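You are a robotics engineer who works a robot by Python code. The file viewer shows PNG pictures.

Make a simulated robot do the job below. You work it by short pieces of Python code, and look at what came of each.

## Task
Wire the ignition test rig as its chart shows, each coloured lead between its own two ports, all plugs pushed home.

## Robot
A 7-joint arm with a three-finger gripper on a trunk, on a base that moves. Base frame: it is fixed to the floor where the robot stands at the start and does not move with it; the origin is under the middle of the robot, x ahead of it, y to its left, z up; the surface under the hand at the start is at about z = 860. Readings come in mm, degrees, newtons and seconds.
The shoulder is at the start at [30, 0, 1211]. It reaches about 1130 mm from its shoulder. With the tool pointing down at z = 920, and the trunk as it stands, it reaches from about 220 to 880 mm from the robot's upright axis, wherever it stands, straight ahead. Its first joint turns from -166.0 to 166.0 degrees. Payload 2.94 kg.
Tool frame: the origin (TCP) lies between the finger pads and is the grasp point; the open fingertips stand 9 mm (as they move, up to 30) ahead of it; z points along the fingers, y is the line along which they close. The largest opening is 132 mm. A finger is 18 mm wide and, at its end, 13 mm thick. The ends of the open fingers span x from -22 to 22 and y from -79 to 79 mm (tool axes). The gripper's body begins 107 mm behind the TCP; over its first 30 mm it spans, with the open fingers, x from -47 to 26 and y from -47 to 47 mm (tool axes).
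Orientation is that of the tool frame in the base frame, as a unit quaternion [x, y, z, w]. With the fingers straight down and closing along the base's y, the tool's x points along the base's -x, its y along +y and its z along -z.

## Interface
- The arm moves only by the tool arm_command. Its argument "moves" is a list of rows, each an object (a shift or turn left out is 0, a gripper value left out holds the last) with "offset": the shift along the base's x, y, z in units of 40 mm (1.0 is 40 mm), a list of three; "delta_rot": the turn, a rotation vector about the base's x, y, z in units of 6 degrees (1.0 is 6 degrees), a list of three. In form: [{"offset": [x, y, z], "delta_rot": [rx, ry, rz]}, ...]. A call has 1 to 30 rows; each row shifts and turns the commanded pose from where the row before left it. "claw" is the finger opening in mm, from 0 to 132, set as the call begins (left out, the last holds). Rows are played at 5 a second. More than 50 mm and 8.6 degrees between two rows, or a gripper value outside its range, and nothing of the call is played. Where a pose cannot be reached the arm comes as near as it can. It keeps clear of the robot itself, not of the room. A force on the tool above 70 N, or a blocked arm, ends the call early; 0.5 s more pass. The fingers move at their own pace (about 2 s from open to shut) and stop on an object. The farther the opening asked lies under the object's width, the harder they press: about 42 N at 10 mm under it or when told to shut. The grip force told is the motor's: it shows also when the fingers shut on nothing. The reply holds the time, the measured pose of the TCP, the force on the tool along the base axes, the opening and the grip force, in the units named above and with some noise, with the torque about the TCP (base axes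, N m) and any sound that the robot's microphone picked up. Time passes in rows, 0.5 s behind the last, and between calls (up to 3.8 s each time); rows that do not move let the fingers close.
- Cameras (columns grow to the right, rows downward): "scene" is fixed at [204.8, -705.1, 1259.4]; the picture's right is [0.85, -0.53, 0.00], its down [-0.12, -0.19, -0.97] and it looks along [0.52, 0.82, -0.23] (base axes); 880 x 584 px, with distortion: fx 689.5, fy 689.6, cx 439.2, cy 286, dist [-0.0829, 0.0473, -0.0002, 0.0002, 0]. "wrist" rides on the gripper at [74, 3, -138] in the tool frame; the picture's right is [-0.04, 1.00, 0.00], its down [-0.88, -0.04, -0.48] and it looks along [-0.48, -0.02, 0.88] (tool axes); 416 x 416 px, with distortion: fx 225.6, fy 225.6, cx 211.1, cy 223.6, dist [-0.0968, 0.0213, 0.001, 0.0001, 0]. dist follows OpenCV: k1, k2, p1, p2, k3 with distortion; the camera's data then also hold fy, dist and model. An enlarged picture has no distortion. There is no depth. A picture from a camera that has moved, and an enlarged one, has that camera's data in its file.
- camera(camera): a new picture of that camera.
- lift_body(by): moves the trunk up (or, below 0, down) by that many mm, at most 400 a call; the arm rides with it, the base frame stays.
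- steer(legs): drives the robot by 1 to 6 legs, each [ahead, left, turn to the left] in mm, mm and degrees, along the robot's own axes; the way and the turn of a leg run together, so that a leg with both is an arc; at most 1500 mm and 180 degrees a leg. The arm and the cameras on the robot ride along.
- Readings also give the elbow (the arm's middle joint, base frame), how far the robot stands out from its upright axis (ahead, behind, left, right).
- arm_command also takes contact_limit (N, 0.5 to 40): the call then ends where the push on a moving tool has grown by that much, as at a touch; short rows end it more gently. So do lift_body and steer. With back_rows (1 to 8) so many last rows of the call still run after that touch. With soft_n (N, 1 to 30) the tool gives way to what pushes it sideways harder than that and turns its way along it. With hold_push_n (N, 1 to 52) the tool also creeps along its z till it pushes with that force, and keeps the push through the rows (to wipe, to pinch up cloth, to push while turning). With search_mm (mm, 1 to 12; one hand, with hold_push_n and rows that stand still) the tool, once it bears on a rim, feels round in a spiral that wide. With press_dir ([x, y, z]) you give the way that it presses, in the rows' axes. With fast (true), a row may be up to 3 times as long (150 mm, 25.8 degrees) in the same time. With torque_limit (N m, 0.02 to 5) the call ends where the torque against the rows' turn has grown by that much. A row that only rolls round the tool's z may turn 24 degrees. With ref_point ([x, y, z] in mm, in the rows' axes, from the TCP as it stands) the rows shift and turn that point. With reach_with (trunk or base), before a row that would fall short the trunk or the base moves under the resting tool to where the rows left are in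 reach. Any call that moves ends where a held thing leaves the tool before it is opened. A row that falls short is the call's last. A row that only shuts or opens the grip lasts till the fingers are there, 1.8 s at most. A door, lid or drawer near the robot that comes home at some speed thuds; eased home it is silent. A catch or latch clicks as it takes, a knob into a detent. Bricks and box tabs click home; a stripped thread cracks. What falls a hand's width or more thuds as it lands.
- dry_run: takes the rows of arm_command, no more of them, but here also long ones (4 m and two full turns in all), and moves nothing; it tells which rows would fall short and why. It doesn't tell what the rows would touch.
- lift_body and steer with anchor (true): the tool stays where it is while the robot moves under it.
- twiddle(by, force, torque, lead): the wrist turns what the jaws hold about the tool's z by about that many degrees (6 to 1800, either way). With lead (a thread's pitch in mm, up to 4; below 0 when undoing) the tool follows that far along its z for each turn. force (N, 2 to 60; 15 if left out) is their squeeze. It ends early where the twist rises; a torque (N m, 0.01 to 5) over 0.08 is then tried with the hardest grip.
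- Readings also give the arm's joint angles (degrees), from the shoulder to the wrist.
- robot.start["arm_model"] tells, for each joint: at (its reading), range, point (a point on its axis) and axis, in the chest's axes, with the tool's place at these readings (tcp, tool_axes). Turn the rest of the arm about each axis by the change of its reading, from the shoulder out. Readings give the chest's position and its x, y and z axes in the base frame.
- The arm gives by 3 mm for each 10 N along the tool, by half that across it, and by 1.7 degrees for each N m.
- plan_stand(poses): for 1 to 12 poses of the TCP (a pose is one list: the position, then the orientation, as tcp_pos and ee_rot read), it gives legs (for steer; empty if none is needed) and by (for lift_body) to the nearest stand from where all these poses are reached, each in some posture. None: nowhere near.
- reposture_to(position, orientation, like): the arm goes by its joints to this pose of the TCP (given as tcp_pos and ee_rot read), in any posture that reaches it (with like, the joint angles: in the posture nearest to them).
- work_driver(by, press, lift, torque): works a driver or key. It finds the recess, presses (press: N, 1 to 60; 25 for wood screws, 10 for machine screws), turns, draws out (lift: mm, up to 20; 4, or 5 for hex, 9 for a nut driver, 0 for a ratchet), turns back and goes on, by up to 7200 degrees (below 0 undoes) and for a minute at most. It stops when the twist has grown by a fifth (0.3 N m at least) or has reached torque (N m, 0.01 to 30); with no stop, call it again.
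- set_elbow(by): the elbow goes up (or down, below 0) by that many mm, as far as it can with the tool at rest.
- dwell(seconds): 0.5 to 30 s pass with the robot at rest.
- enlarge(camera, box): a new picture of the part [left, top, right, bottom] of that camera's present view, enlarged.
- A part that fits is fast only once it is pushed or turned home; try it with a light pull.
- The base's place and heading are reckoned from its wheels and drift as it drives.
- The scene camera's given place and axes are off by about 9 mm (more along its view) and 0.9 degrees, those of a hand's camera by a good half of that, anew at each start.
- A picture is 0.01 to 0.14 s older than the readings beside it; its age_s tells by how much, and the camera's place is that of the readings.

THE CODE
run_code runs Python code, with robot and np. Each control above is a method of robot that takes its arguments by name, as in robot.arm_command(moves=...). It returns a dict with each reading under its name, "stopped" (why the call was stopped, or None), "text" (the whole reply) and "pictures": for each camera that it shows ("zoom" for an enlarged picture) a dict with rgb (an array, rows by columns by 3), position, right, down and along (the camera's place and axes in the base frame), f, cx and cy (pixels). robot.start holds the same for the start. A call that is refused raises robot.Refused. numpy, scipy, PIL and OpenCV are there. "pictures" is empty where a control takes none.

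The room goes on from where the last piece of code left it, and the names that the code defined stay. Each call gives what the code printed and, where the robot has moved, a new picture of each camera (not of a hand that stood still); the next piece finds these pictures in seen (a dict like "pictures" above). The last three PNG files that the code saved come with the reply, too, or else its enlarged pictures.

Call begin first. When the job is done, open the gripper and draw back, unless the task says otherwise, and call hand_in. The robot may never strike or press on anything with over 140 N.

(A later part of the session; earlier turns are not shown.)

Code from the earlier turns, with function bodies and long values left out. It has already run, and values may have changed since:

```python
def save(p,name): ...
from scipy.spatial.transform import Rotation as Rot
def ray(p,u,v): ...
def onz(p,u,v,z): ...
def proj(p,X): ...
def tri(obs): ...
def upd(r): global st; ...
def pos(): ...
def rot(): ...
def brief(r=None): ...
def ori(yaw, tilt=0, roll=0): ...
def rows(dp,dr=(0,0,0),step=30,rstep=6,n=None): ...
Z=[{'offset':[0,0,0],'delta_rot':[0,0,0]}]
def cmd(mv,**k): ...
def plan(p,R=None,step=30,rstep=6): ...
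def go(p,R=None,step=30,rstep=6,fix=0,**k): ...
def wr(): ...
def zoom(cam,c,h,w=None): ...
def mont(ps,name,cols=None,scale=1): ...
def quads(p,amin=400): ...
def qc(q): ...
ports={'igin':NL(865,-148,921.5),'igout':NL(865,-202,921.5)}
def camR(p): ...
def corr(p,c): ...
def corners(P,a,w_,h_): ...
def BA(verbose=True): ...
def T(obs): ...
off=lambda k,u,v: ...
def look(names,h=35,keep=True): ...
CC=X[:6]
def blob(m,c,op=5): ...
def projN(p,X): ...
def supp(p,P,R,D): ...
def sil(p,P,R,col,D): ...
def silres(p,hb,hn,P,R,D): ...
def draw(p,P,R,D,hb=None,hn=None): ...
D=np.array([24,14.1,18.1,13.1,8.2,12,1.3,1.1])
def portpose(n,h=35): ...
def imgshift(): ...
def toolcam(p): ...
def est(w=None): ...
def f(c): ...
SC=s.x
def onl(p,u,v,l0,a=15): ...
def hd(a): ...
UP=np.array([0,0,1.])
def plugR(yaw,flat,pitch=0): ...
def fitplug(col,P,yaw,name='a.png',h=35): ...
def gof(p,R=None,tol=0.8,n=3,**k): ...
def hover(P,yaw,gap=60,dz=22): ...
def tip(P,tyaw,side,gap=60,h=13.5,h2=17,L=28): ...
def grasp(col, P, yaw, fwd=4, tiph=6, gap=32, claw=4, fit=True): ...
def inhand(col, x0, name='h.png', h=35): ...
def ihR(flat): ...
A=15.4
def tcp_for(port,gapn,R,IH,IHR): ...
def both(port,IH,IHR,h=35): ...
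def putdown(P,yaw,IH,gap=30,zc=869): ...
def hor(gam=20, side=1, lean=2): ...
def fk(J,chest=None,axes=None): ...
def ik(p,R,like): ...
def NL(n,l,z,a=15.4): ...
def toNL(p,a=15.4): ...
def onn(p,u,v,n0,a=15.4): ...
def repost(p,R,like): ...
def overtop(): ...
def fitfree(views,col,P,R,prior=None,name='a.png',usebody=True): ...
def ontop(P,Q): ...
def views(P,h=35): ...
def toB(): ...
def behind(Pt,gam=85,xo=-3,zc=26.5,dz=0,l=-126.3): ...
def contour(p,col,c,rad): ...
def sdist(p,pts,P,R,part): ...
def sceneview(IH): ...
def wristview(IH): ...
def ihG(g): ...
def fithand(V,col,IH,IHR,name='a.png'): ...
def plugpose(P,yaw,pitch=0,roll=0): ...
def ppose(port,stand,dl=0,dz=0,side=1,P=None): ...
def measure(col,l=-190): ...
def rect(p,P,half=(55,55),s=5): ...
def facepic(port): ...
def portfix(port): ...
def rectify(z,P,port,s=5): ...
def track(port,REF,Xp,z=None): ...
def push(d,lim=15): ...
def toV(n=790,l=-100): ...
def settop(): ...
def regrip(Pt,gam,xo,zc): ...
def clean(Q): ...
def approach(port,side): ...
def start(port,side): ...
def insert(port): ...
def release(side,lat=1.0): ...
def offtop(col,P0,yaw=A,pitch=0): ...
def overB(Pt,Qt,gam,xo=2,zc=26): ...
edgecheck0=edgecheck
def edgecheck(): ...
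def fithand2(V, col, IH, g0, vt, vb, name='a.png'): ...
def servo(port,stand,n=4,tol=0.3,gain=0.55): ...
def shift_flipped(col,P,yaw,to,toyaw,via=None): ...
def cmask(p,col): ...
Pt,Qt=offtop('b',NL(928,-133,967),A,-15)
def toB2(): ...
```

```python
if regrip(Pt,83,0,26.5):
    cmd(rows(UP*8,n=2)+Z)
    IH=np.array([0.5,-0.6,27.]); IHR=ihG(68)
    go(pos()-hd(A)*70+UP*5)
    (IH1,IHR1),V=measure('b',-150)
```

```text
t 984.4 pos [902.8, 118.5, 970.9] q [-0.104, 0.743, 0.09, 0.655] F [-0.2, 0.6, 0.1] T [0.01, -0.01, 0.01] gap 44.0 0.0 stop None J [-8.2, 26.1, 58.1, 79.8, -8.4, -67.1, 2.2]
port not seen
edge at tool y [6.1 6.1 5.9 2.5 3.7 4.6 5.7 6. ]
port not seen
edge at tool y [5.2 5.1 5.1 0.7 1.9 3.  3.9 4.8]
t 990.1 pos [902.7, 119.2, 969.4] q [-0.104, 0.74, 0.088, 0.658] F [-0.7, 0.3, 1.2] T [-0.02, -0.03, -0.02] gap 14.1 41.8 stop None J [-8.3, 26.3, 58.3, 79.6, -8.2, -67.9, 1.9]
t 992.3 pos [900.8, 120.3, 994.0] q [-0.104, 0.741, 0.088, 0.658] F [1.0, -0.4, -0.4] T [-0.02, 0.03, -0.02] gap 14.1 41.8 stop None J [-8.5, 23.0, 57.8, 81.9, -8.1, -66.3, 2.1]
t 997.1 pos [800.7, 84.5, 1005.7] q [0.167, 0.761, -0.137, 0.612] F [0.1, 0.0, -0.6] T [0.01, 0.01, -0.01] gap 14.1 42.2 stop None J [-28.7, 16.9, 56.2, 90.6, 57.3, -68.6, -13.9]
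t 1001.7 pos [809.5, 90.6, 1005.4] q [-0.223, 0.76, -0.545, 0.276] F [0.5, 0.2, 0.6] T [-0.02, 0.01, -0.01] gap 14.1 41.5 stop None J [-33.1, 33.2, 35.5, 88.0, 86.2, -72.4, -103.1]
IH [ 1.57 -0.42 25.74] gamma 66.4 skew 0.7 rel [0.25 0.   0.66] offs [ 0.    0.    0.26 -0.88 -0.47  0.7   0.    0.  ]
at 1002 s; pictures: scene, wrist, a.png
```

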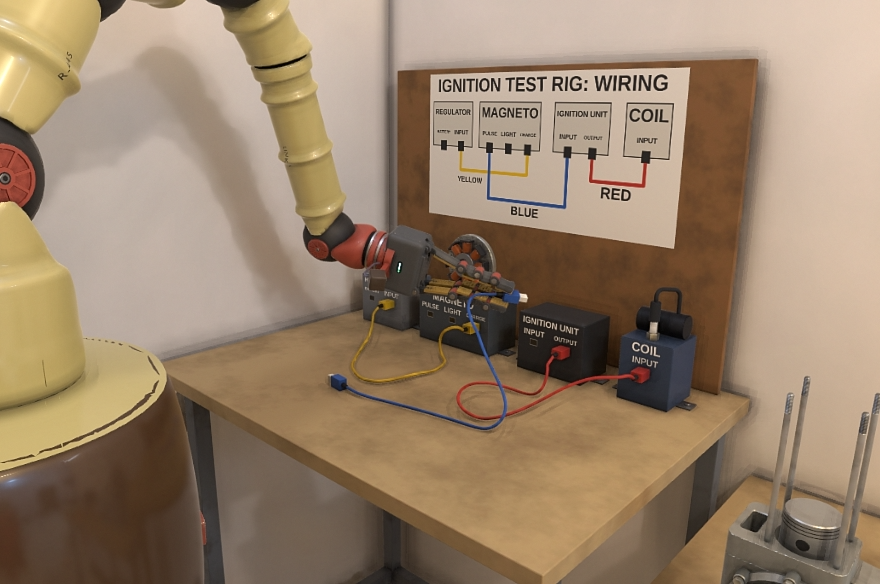

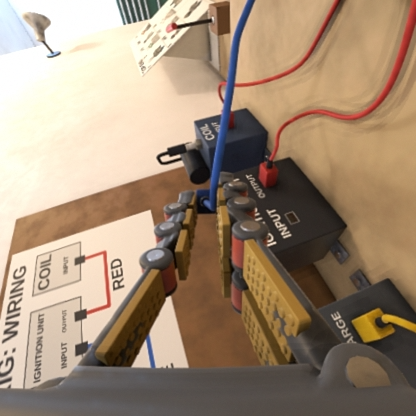

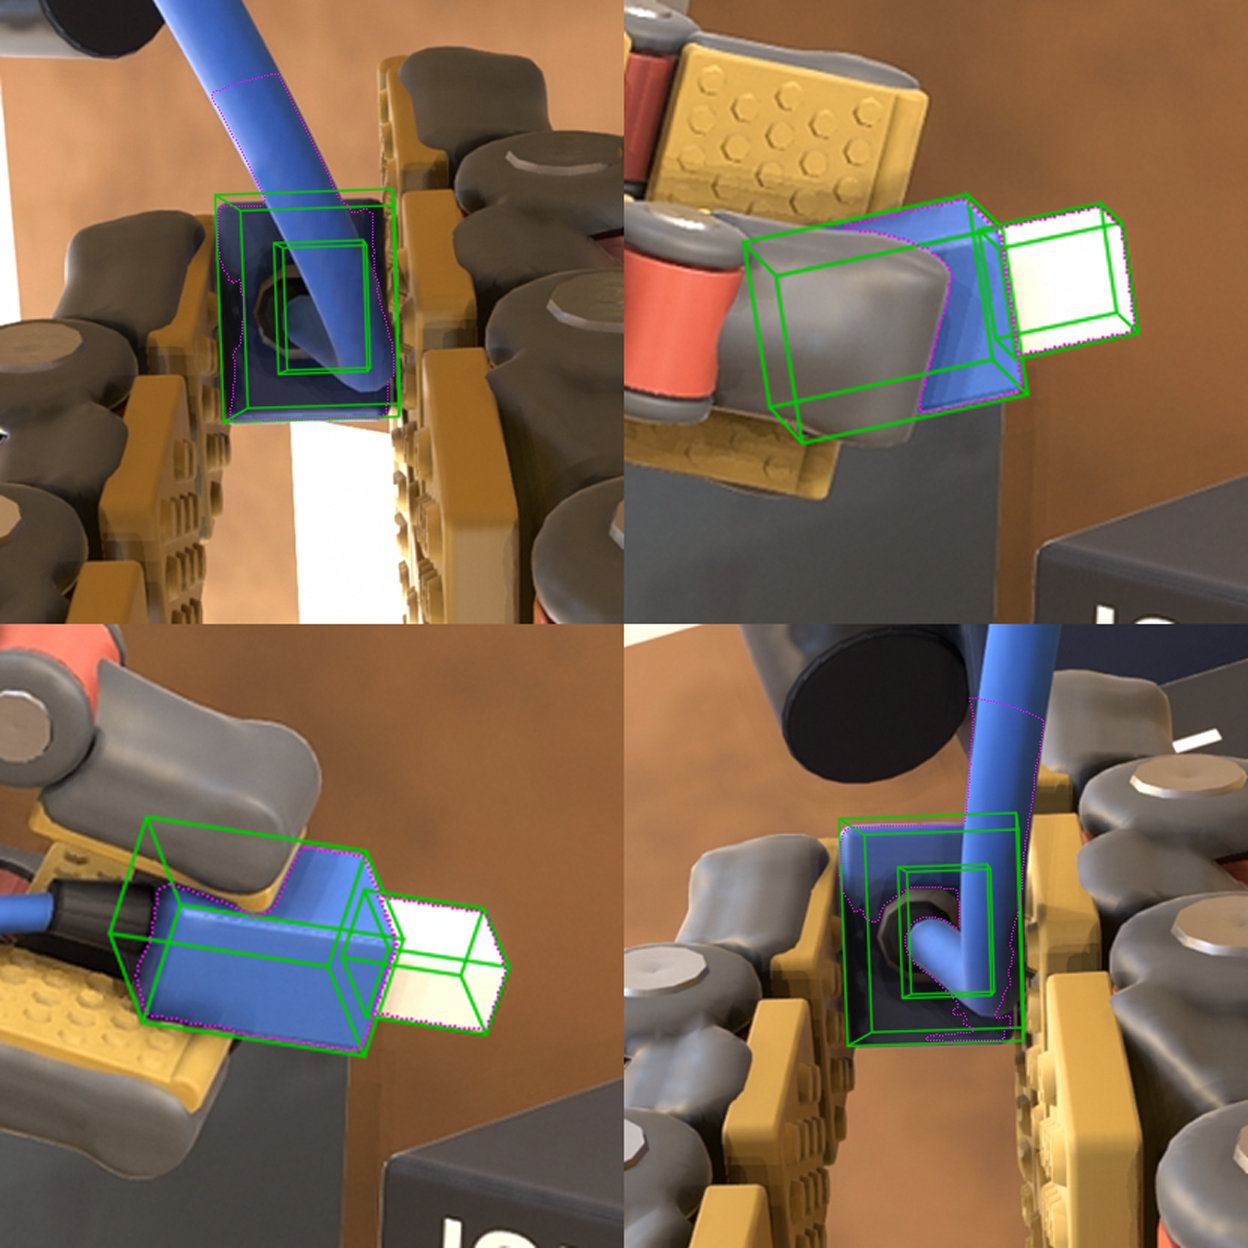

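```python
IH1,IHR1=fithand2(V,'b',np.array([1.2,-0.6,26.5]),66.5,199/1.5,420/1.5,name='c.png')
g=np.degrees(np.arctan2(IHR1.apply([1,0,0])[2],-IHR1.apply([1,0,0])[0]))
IH=IH1; IHR=ihG(g)*Rot.from_euler('z',0.6,degrees=True); PITCH=2.1
def approach(port,side,dl):
    p,R=ppose(port,30,dl,70,side); go(p,R,step=15,rstep=5); print(R.as_matrix()[2])
    p,R=ppose(port,14,dl,22,side); r=gof(p,R,step=10)
    p,R=ppose(port,12,dl,0,side); r=gof(p,R,contact_limit=3); brief()
    Xp,z=portfix(port); REF=facepic(port)
    mont([z,REF,draw(wristview(IH),IH,IHR,D)],'a.png',3)
    return Xp,REF
Xp,REF=approach('igin',-1,22)
```

```text
IH,gamma,skew [ 0.67 -0.59 26.94 66.39  0.58] offs [-1.14 -0.31 -1.83  0.84]
[ 0.01 -1.   -0.02]
t 1009.5 pos [823.2, 104.3, 910.8] q [-0.472, 0.541, -0.531, 0.451] F [0.2, -1.3, 0.5] T [0.01, -0.02, 0.02] gap 14.1 41.3 stop None J [-23.2, 41.7, 48.8, 88.5, 31.5, -87.8, -91.1]
port at [ 882.91 -150.14  910.92] corners [-7.52 -5.56  6.04 -3.59  6.05  4.47 -7.51  4.46]
at 1009 s; pictures: scene, wrist, c.png, a.png
```

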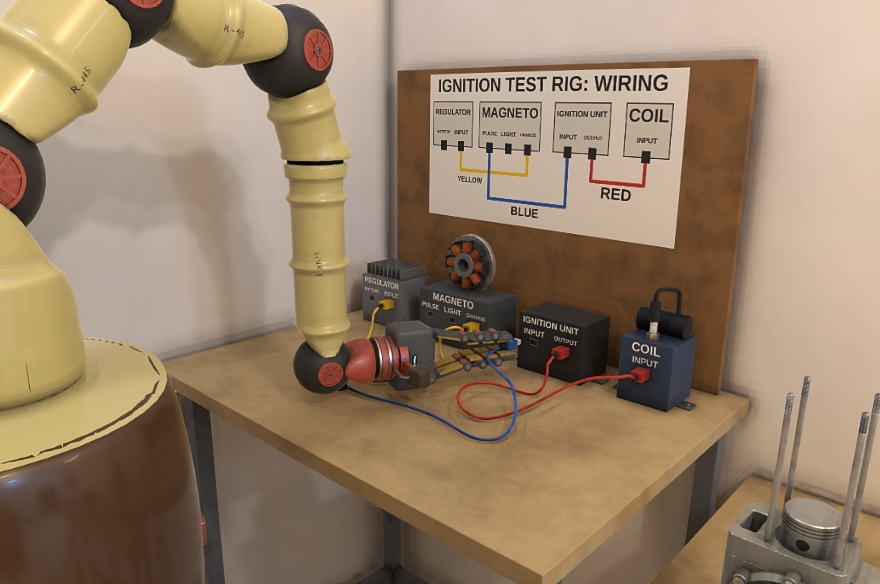

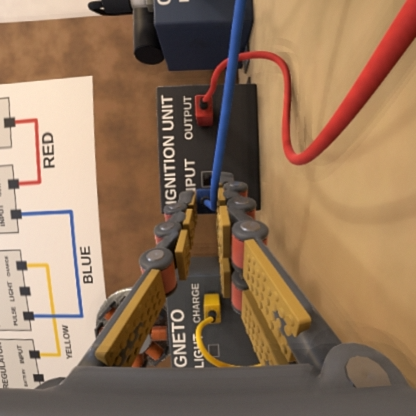

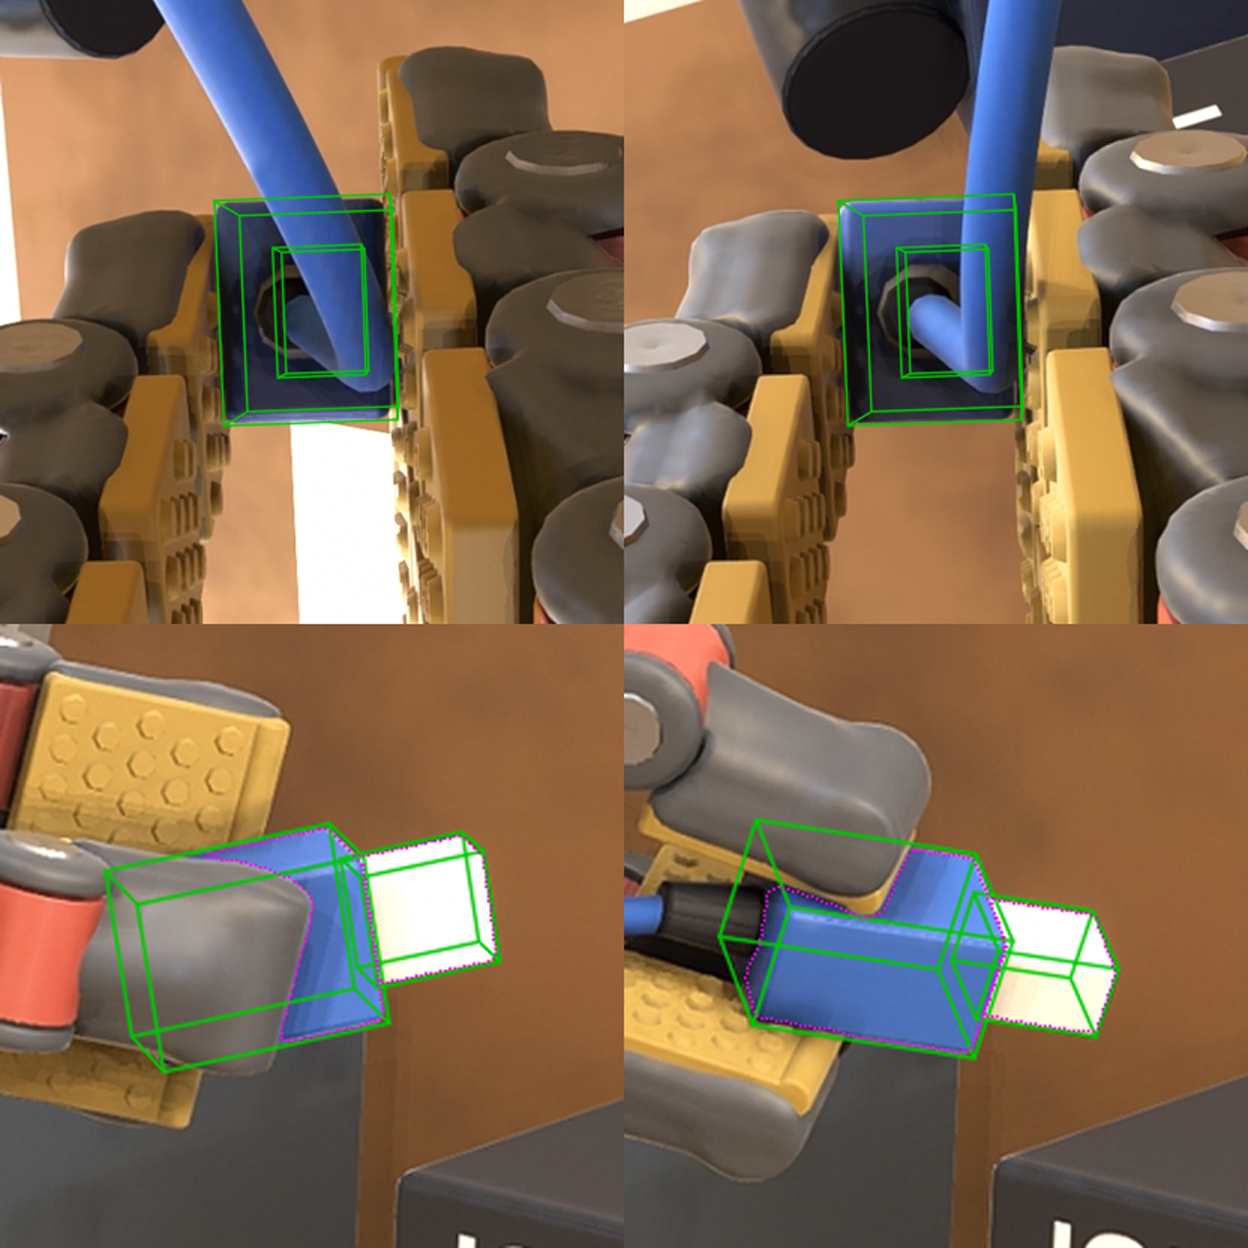

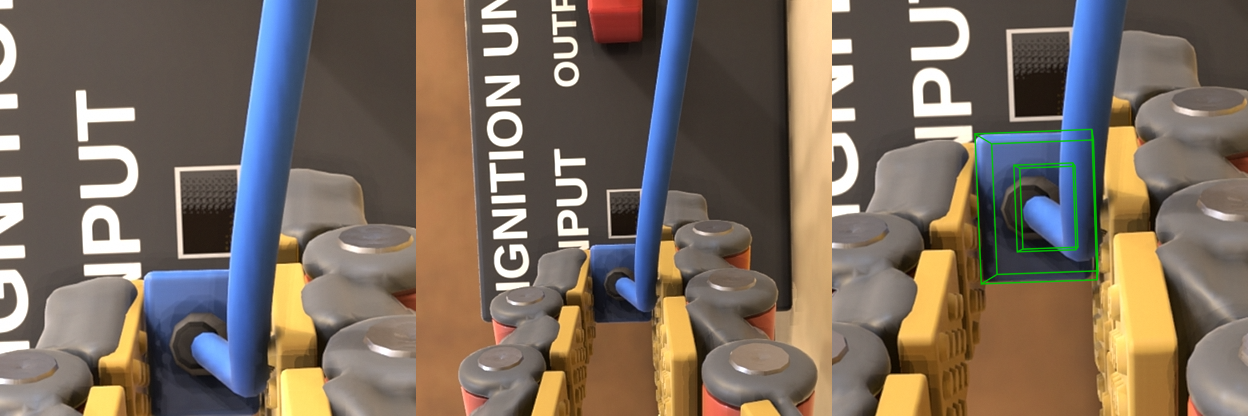

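```python
import inspect
print(toNL(Xp), toNL(pos()))
Wc=robot.camera(camera='wrist')['pictures']['wrist']
from PIL import Image
Image.fromarray(Wc['rgb']).resize((832,832)).save('a.png')
Sc=corr(robot.camera(camera='scene')['pictures']['scene'],SC)
Image.fromarray(Sc['rgb']).save('b.png')
```

```text
[ 882.91 -150.14  910.92] [ 821.34 -118.05  910.8 ]
at 1009 s; pictures: a.png, b.png
```

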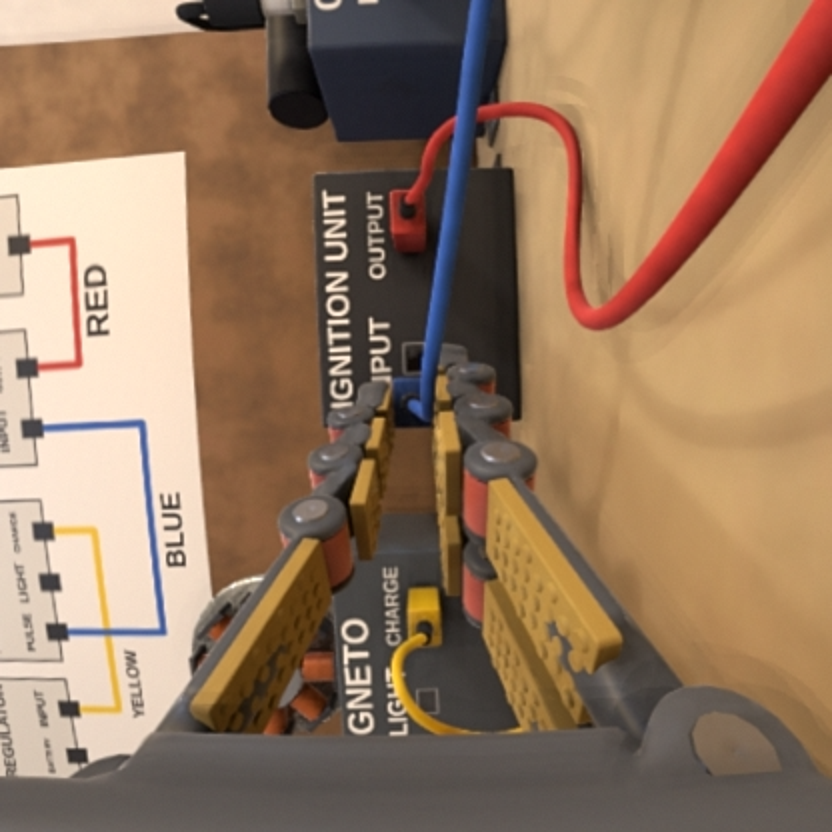

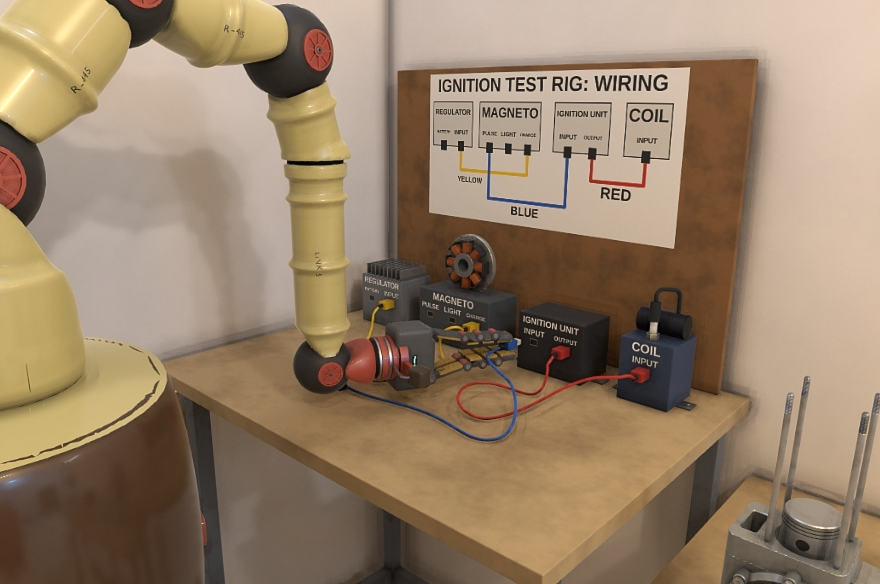

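```python
Xp=Xp+hd(A+90)*(-0.73)+UP*(-0.45)
print(toNL(Xp))
err=start('igin',-1)
```

```text
[ 882.91 -150.87  910.47]
t 1013.1 pos [836.0, 82.8, 912.5] q [-0.469, 0.537, -0.532, 0.457] F [-0.5, 0.1, -0.4] T [-0.02, -0.02, 0.0] gap 14.1 42.0 stop None J [-19.7, 42.1, 48.9, 87.9, 27.5, -88.2, -90.7]
shift -0.31 0.45 ncc 0.98 0.98  port-tip (n,l,z) [ 5.78  1.08 -0.7 ] plug ypr [ 15.48   1.74 -89.97]
shift 1.22 1.07 ncc 0.99 0.98  port-tip (n,l,z) [ 5.51  1.05 -0.53] plug ypr [ 15.53   1.75 -89.96]
shift 0.19 0.60 ncc 1.00 0.99  port-tip (n,l,z) [5.35 1.07 0.38] plug ypr [ 15.6    1.72 -89.85]
shift 0.83 1.48 ncc 0.95 0.85  port-tip (n,l,z) [ 6.2  -0.67  0.39] plug ypr [ 15.45   1.7  -89.93]
shift -0.39 0.02 ncc 0.99 0.98  port-tip (n,l,z) [ 1.54 -0.8   0.3 ] plug ypr [ 15.36   1.75 -90.  ]
shift 1.29 0.70 ncc 0.98 0.98  port-tip (n,l,z) [1.25 0.2  0.94] plug ypr [ 15.45   1.77 -89.98]
shift 0.97 -0.50 ncc 0.99 0.95  port-tip (n,l,z) [1.94 0.96 0.89] plug ypr [ 15.45   1.72 -89.87]
at 1019 s; pictures: scene, wrist, b.png, a.png
```

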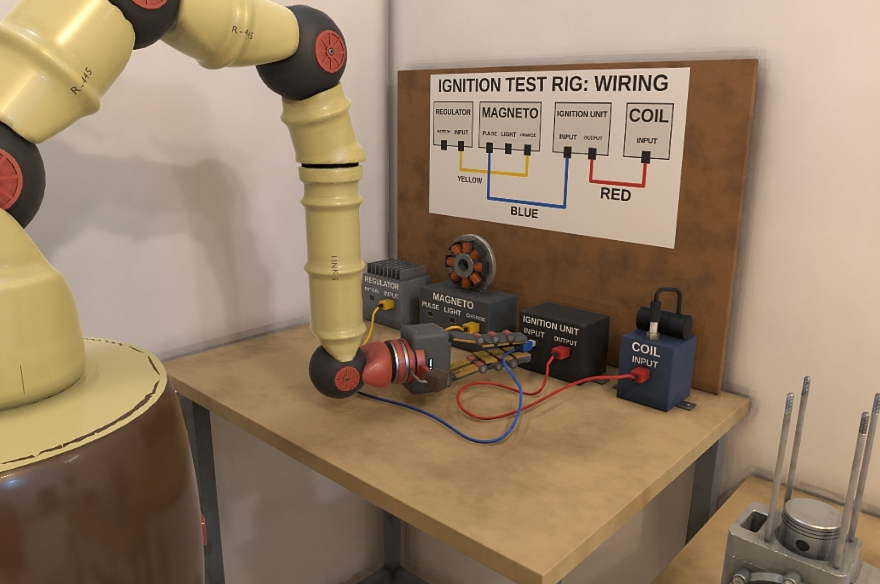

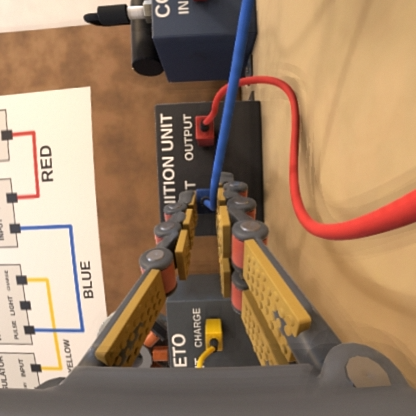

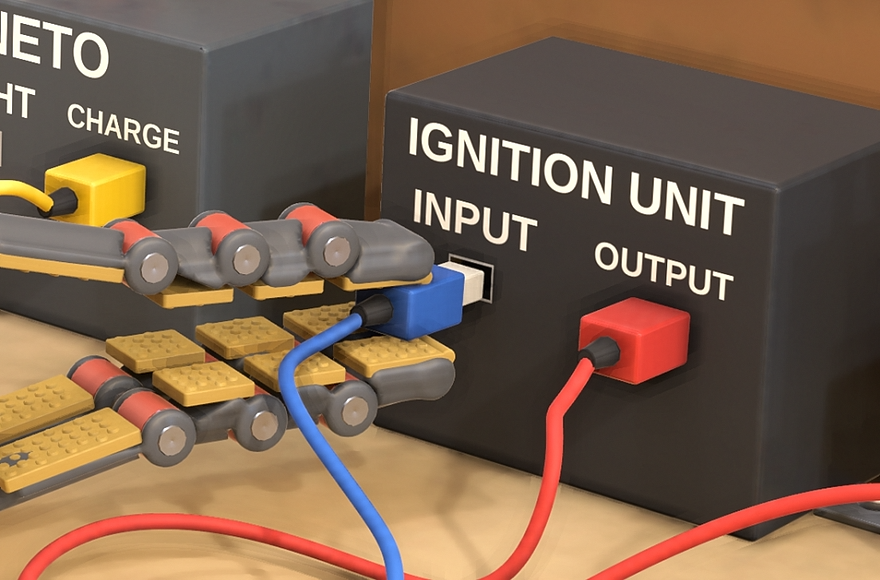

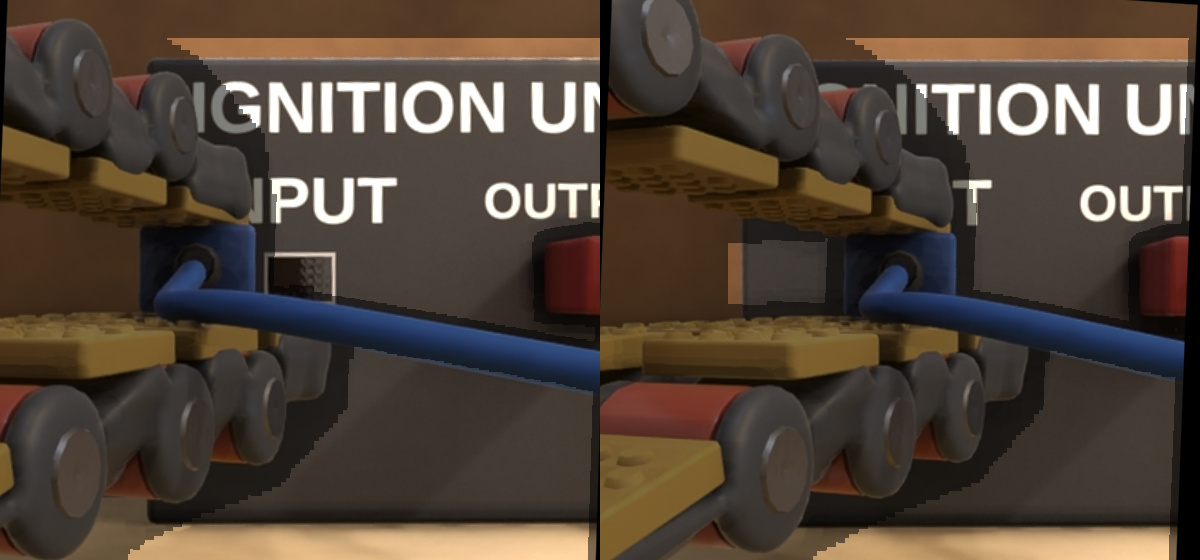

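```python
err,a,b=servo('igin',2,6,0.4)
print(err)
if np.abs(err[1:]).max()<0.7:
    ok=insert('igin')
```

```text
shift 0.53 1.26 ncc 0.99 0.98  port-tip (n,l,z) [ 1.78  0.16 -0.22] plug ypr [ 15.47   1.65 -89.89]
[ 1.78  0.16 -0.22]
t 1021.6 pos [845.9, 89.2, 911.5] q [-0.471, 0.539, -0.53, 0.455] F [-3.8, -0.6, -2.1] T [-0.02, 0.03, -0.04] gap 14.1 41.8 stop None J [-19.9, 42.6, 48.1, 86.8, 27.9, -86.7, -91.5]
shift 0.78 -0.22 ncc 0.99 0.99  port-tip (n,l,z) [-5.04 -0.32  0.13] plug ypr [ 15.3    2.02 -89.9 ]
n,l,z [ 839.31 -138.39  911.65] F [-3.37  0.04 -2.4 ] T [0.03, 0.09, -0.03] gap 14.1 []
n,l,z [ 841.04 -139.55  910.72] F [-4.31  0.79 -1.71] T [-0.03, 0.11, -0.03] gap 14.1 []
n,l,z [ 841.81 -138.84  911.52] F [-7.61  1.05 -1.02] T [0.0, 0.04, -0.04] gap 14.1 []
n,l,z [ 844.52 -138.56  911.74] F [-11.49  -0.47   0.8 ] T [0.01, -0.08, -0.21] gap 14.1 []
n,l,z [ 845.69 -138.85  911.06] F [-11.36   2.     0.6 ] T [0.01, -0.05, -0.02] gap 14.1 []
n,l,z [ 846.75 -138.83  911.88] F [-10.02   3.14   0.53] T [0.0, -0.04, 0.0] gap 14.1 ['heard: snap']
n,l,z [ 846.86 -138.84  911.5 ] F [-14.33   1.59   1.22] T [0.01, -0.15, -0.04] gap 14.1 []
n,l,z [ 846.84 -138.83  911.83] F [-19.18   3.01   0.4 ] T [0.01, -0.08, 0.0] gap 14.1 []
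shift 1.05 1.54 ncc 0.98 0.96  port-tip (n,l,z) [-13.72  -0.24   0.45] plug ypr [ 15.47   1.95 -90.04]
snap True
at 1034 s; pictures: scene, wrist, a.png, b.png
```

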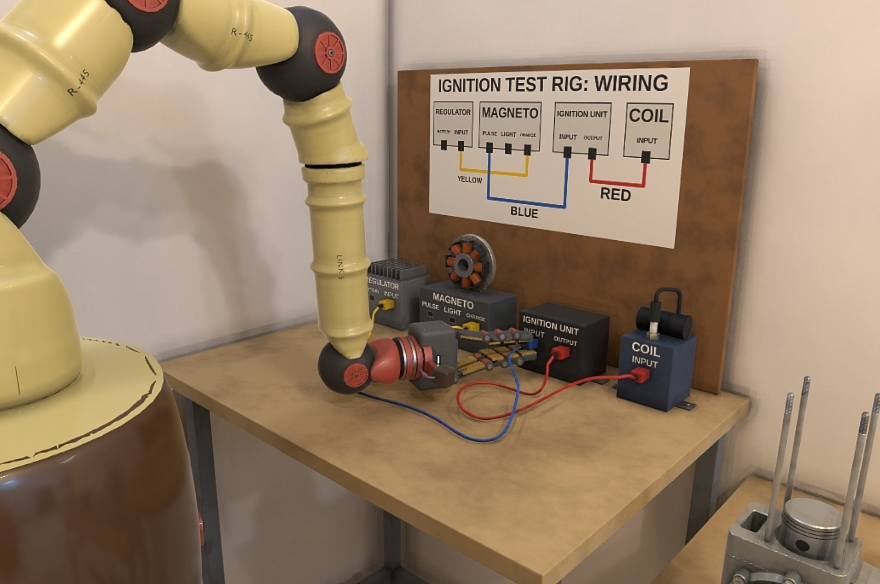

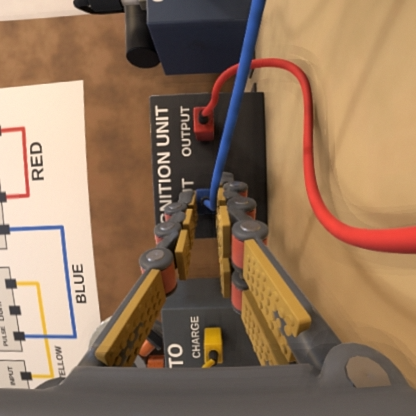

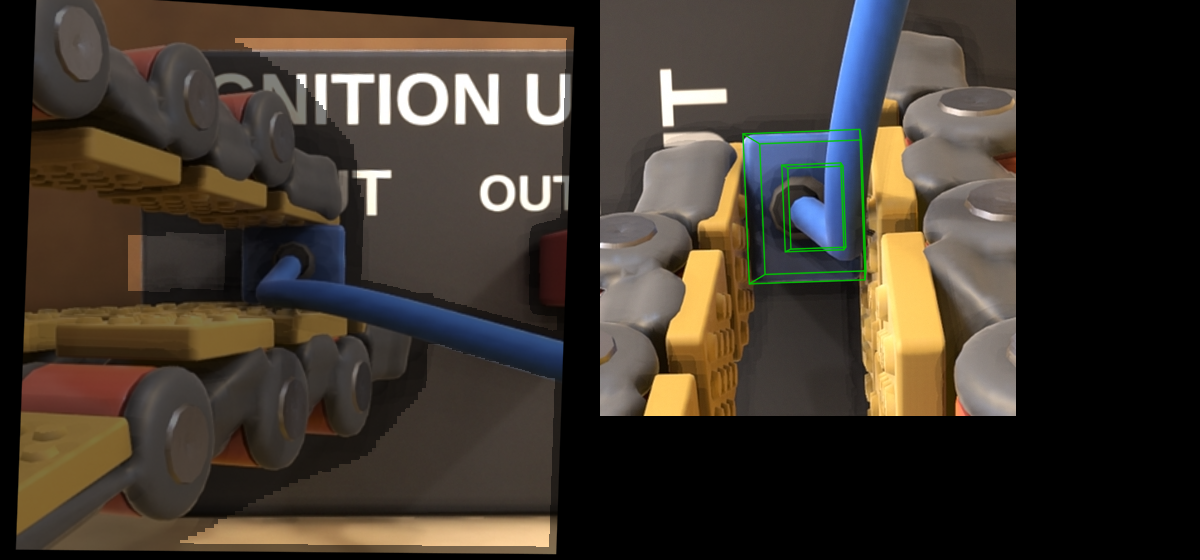

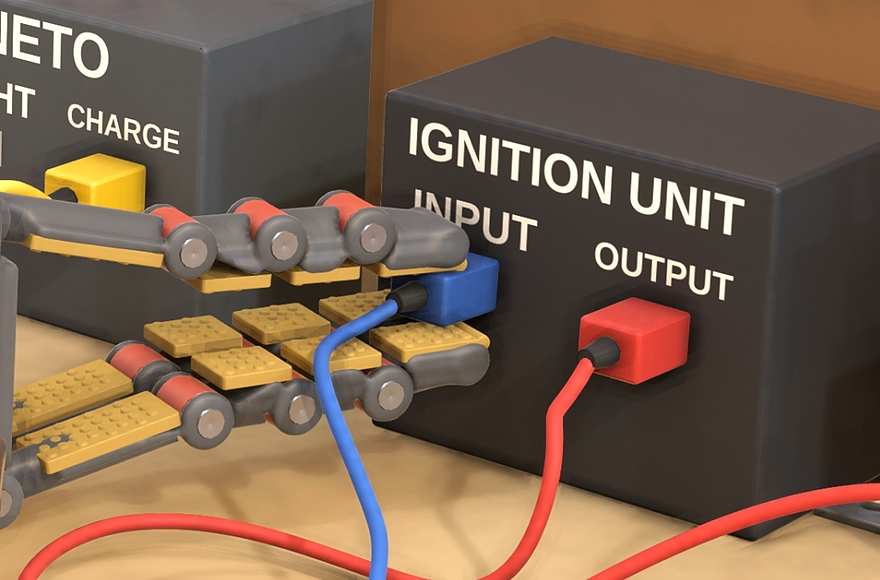

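```python
release(-1)
Sc=corr(robot.camera(camera='scene')['pictures']['scene'],SC); save(zoom('scene',proj(Sc,ports['igin']-hd(A)*40),90,136),'b.png')
```

```text
n,l,z [ 847.04 -138.96  911.66] F [-8.59  3.08 -1.84] T [0.0, -0.01, 0.08] gap 14.1 []
n,l,z [ 847.07 -139.63  911.56] F [-1.71  3.06 -1.88] T [0.02, 0.02, 0.15] gap 14.1 []
t 1039.0 pos [852.9, 90.1, 911.7] q [-0.474, 0.537, -0.528, 0.456] F [0.5, 0.4, 0.3] T [-0.01, 0.02, -0.01] gap 24.6 0.1 stop None J [-19.5, 42.9, 47.6, 86.1, 27.0, -85.8, -92.0]
t 1041.1 pos [827.5, 99.2, 912.1] q [-0.469, 0.54, -0.529, 0.457] F [0.9, -0.5, -0.1] T [0.04, 0.04, 0.05] gap 24.6 0.0 stop None J [-22.0, 41.7, 49.1, 88.0, 29.9, -87.9, -90.6]
t 1043.9 pos [821.4, 140.1, 937.2] q [-0.469, 0.54, -0.529, 0.457] F [-0.2, 0.4, 0.4] T [0.0, 0.01, -0.04] gap 24.6 0.0 stop None J [-27.4, 38.8, 48.2, 89.6, 35.3, -86.1, -92.0]
at 1044 s; pictures: scene, wrist, b.png
```

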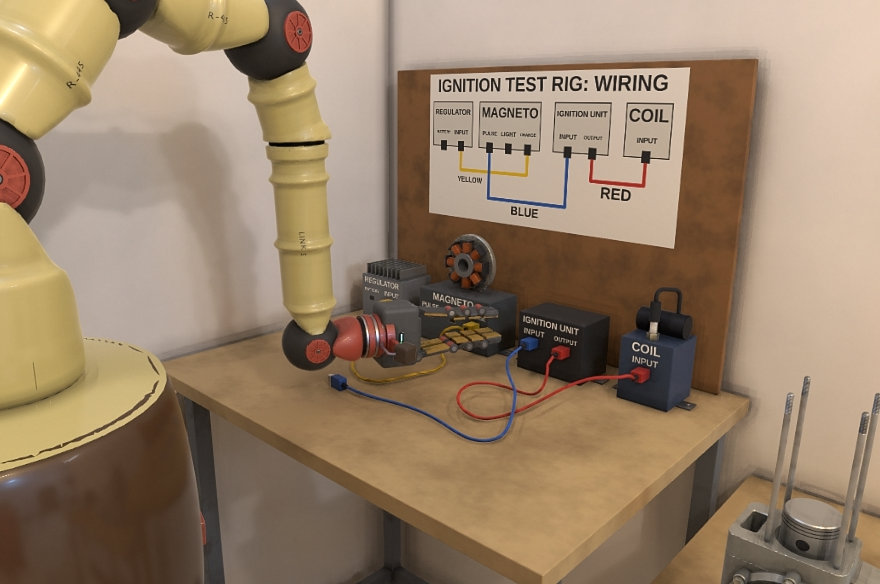

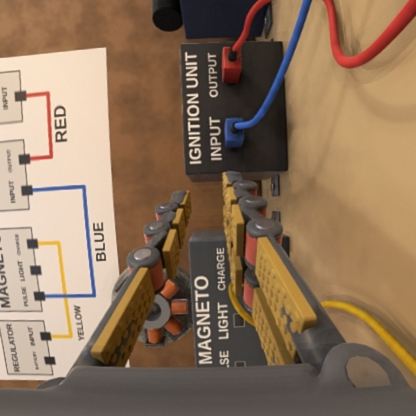

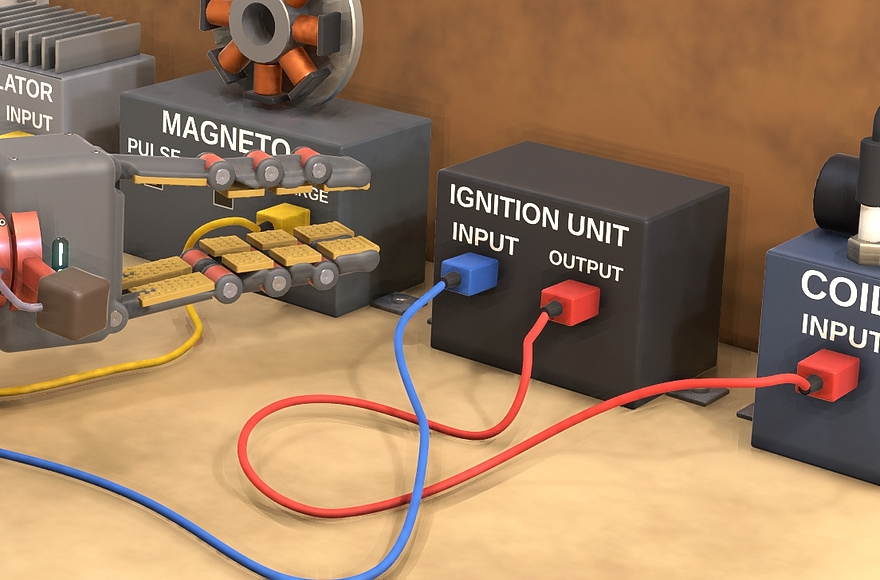

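```python
cmd(rows(UP*80,n=6),contact_limit=5); brief()
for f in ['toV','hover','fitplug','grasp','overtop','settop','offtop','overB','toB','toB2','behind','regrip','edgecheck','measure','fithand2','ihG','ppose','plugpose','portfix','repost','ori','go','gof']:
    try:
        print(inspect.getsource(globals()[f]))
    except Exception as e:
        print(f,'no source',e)
```

```text
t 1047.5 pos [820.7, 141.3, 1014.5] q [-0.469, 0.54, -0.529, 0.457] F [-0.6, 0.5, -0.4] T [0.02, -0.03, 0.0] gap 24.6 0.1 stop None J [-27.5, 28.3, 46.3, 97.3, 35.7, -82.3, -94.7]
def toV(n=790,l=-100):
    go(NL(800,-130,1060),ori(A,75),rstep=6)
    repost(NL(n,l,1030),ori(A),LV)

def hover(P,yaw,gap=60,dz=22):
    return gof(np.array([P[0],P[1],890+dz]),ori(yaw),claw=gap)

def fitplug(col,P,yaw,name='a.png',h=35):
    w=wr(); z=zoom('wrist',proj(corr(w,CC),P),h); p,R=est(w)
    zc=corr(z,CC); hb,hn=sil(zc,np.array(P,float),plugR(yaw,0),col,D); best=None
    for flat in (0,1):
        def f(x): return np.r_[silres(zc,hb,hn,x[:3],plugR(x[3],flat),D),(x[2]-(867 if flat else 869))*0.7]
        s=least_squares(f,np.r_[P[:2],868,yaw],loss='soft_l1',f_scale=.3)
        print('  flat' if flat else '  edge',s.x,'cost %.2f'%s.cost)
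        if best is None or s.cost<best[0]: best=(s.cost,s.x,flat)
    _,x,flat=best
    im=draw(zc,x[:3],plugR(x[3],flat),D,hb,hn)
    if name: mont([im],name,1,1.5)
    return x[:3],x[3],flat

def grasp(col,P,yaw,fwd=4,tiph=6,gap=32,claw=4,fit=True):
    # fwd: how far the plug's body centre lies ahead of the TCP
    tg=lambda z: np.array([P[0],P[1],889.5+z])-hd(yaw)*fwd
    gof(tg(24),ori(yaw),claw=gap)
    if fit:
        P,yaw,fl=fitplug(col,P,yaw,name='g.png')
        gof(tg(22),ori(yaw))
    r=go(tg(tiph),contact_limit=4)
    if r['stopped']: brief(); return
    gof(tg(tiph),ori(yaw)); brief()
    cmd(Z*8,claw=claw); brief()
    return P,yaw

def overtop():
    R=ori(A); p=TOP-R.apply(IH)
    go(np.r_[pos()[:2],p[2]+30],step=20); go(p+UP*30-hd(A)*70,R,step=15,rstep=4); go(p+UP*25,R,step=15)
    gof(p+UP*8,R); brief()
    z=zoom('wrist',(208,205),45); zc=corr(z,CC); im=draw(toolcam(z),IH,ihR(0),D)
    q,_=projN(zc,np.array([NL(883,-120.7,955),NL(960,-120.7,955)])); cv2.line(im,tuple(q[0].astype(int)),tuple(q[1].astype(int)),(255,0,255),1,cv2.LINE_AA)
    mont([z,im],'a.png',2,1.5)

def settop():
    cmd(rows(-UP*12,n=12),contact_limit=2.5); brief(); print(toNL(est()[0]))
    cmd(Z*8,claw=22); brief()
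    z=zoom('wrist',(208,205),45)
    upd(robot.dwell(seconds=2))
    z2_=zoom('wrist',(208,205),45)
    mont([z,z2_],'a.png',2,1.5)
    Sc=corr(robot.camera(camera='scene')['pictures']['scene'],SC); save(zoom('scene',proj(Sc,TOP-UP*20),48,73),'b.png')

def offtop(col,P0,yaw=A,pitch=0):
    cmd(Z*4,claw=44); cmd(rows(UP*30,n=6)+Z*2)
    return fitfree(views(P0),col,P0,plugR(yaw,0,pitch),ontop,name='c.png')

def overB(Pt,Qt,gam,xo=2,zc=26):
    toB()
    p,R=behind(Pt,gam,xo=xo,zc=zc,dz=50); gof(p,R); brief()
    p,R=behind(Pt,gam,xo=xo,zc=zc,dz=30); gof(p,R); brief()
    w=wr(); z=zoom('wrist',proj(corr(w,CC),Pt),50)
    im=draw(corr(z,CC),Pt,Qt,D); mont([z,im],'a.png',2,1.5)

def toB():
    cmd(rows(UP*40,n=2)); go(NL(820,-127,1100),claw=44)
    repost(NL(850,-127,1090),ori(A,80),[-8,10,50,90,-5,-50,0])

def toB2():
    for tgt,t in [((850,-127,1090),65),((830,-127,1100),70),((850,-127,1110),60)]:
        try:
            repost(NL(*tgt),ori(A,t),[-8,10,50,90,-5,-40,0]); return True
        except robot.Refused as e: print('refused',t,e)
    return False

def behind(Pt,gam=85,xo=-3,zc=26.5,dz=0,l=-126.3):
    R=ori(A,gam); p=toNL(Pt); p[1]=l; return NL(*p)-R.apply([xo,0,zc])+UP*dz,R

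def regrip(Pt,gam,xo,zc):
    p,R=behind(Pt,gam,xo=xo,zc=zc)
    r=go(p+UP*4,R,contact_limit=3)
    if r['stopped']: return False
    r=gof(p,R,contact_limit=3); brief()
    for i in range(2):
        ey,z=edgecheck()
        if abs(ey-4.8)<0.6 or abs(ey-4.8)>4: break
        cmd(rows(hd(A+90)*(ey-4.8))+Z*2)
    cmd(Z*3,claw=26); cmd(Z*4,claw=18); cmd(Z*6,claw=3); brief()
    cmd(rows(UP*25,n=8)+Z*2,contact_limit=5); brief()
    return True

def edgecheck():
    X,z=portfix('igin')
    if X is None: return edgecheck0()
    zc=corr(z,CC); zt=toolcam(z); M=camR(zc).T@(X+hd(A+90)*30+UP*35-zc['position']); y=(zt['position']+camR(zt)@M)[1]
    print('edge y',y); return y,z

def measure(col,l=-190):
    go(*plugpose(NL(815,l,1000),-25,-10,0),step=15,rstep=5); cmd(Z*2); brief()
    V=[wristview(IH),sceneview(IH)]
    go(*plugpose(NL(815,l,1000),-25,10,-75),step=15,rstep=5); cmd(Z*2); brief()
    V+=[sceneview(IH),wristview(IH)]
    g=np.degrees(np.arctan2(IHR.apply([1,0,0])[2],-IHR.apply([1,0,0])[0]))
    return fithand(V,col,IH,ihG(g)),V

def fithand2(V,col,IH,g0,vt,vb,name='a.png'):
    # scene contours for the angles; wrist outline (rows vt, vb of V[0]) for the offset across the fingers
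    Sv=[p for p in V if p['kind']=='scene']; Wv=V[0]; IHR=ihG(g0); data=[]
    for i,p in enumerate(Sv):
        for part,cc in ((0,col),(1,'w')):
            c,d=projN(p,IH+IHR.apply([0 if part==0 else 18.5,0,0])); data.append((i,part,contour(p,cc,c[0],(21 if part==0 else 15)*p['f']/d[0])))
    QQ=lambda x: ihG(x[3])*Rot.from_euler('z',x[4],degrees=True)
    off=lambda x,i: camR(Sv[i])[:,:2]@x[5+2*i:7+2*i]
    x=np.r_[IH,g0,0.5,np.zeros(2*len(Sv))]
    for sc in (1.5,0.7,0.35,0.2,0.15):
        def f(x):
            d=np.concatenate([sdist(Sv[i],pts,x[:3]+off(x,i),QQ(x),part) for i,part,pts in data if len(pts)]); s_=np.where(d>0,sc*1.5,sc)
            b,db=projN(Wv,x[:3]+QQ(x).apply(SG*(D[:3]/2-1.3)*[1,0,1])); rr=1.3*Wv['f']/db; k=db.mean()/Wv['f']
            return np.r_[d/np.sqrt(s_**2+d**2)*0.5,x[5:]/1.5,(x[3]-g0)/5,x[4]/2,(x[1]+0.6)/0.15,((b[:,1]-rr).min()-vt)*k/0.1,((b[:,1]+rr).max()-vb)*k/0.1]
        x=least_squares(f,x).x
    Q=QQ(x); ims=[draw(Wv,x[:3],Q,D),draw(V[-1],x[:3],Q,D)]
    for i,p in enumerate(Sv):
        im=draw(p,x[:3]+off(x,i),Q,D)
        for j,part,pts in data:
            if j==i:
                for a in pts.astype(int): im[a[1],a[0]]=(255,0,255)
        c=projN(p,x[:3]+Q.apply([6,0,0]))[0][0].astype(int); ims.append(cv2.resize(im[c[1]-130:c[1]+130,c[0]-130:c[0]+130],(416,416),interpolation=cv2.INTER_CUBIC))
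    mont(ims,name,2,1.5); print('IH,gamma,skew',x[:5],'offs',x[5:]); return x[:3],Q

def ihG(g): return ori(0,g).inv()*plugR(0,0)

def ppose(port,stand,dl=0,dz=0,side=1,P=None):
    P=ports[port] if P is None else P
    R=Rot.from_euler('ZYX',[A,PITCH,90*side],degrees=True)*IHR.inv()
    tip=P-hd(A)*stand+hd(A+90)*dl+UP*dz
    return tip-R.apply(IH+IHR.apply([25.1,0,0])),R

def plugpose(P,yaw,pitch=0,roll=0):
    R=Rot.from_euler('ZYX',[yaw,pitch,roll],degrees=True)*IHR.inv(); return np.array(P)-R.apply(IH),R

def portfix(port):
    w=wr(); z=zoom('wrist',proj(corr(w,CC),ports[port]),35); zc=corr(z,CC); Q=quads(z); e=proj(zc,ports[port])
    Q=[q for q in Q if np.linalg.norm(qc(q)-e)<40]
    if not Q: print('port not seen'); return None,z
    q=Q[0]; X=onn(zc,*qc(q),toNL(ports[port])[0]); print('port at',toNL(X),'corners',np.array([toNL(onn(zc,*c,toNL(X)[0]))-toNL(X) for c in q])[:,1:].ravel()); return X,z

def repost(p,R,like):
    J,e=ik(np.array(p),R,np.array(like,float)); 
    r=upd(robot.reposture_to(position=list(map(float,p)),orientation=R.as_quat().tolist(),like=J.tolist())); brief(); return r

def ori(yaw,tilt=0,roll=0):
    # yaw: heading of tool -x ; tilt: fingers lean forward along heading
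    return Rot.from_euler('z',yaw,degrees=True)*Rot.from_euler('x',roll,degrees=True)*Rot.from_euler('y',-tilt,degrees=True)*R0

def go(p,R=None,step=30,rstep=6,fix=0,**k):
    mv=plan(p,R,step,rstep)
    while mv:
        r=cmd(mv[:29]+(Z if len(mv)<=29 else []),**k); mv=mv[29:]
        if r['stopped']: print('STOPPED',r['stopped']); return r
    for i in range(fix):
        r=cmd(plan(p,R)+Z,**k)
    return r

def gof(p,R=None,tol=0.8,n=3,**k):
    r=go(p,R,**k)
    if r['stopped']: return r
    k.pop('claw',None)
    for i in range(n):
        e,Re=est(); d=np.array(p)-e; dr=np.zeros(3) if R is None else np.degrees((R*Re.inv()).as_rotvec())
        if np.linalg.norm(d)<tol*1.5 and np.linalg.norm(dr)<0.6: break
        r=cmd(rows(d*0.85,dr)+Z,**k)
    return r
at 1048 s; pictures: scene, wrist
```

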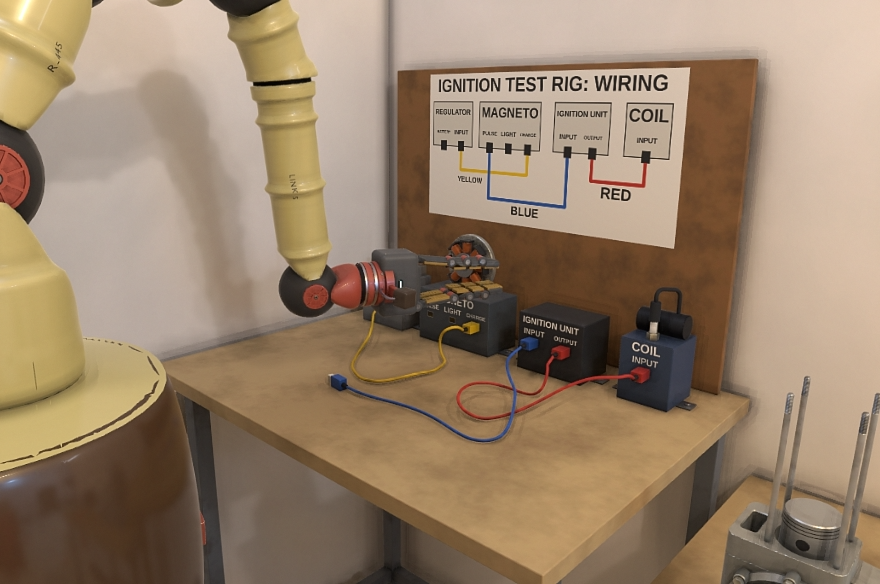

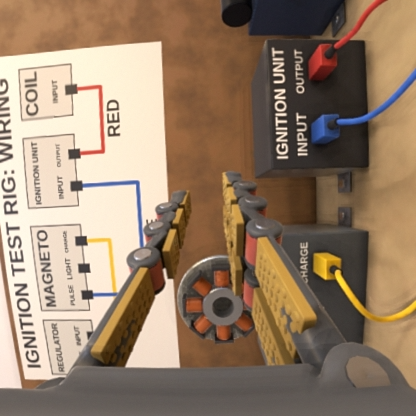

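```python
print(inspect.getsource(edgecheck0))
Sc=corr(robot.camera(camera='scene')['pictures']['scene'],SC)
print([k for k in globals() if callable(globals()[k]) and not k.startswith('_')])
toV(760,-40)
Sc=corr(robot.camera(camera='scene')['pictures']['scene'],SC); save(zoom('scene',(338,382),48,73),'b.png')
```

```text
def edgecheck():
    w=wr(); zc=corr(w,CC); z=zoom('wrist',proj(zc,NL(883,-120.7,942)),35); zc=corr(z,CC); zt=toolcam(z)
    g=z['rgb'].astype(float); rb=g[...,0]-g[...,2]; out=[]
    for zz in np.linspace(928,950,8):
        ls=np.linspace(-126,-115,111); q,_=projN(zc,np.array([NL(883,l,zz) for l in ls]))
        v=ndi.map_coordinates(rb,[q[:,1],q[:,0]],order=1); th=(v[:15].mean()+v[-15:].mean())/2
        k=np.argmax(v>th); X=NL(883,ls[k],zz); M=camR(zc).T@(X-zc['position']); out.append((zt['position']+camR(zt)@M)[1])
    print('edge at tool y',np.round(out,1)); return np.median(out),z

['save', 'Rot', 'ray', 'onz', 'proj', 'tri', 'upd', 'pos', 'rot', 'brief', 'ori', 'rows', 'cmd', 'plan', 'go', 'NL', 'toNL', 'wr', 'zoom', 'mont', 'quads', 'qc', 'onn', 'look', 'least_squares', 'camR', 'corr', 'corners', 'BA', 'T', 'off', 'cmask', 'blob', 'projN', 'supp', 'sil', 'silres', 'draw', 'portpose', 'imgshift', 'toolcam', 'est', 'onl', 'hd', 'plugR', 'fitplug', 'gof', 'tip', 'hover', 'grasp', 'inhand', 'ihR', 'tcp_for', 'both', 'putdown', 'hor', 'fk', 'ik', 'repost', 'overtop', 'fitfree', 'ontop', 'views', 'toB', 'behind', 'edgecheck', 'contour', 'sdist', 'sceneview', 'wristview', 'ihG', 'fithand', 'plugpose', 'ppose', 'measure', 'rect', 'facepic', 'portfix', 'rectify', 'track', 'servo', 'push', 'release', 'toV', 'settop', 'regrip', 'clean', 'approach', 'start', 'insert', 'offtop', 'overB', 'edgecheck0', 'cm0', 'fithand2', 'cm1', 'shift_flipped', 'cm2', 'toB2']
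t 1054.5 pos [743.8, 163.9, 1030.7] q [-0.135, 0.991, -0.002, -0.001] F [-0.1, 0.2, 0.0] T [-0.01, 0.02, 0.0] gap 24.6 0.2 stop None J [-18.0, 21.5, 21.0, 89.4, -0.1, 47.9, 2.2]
at 1054 s; pictures: scene, wrist, b.png
```

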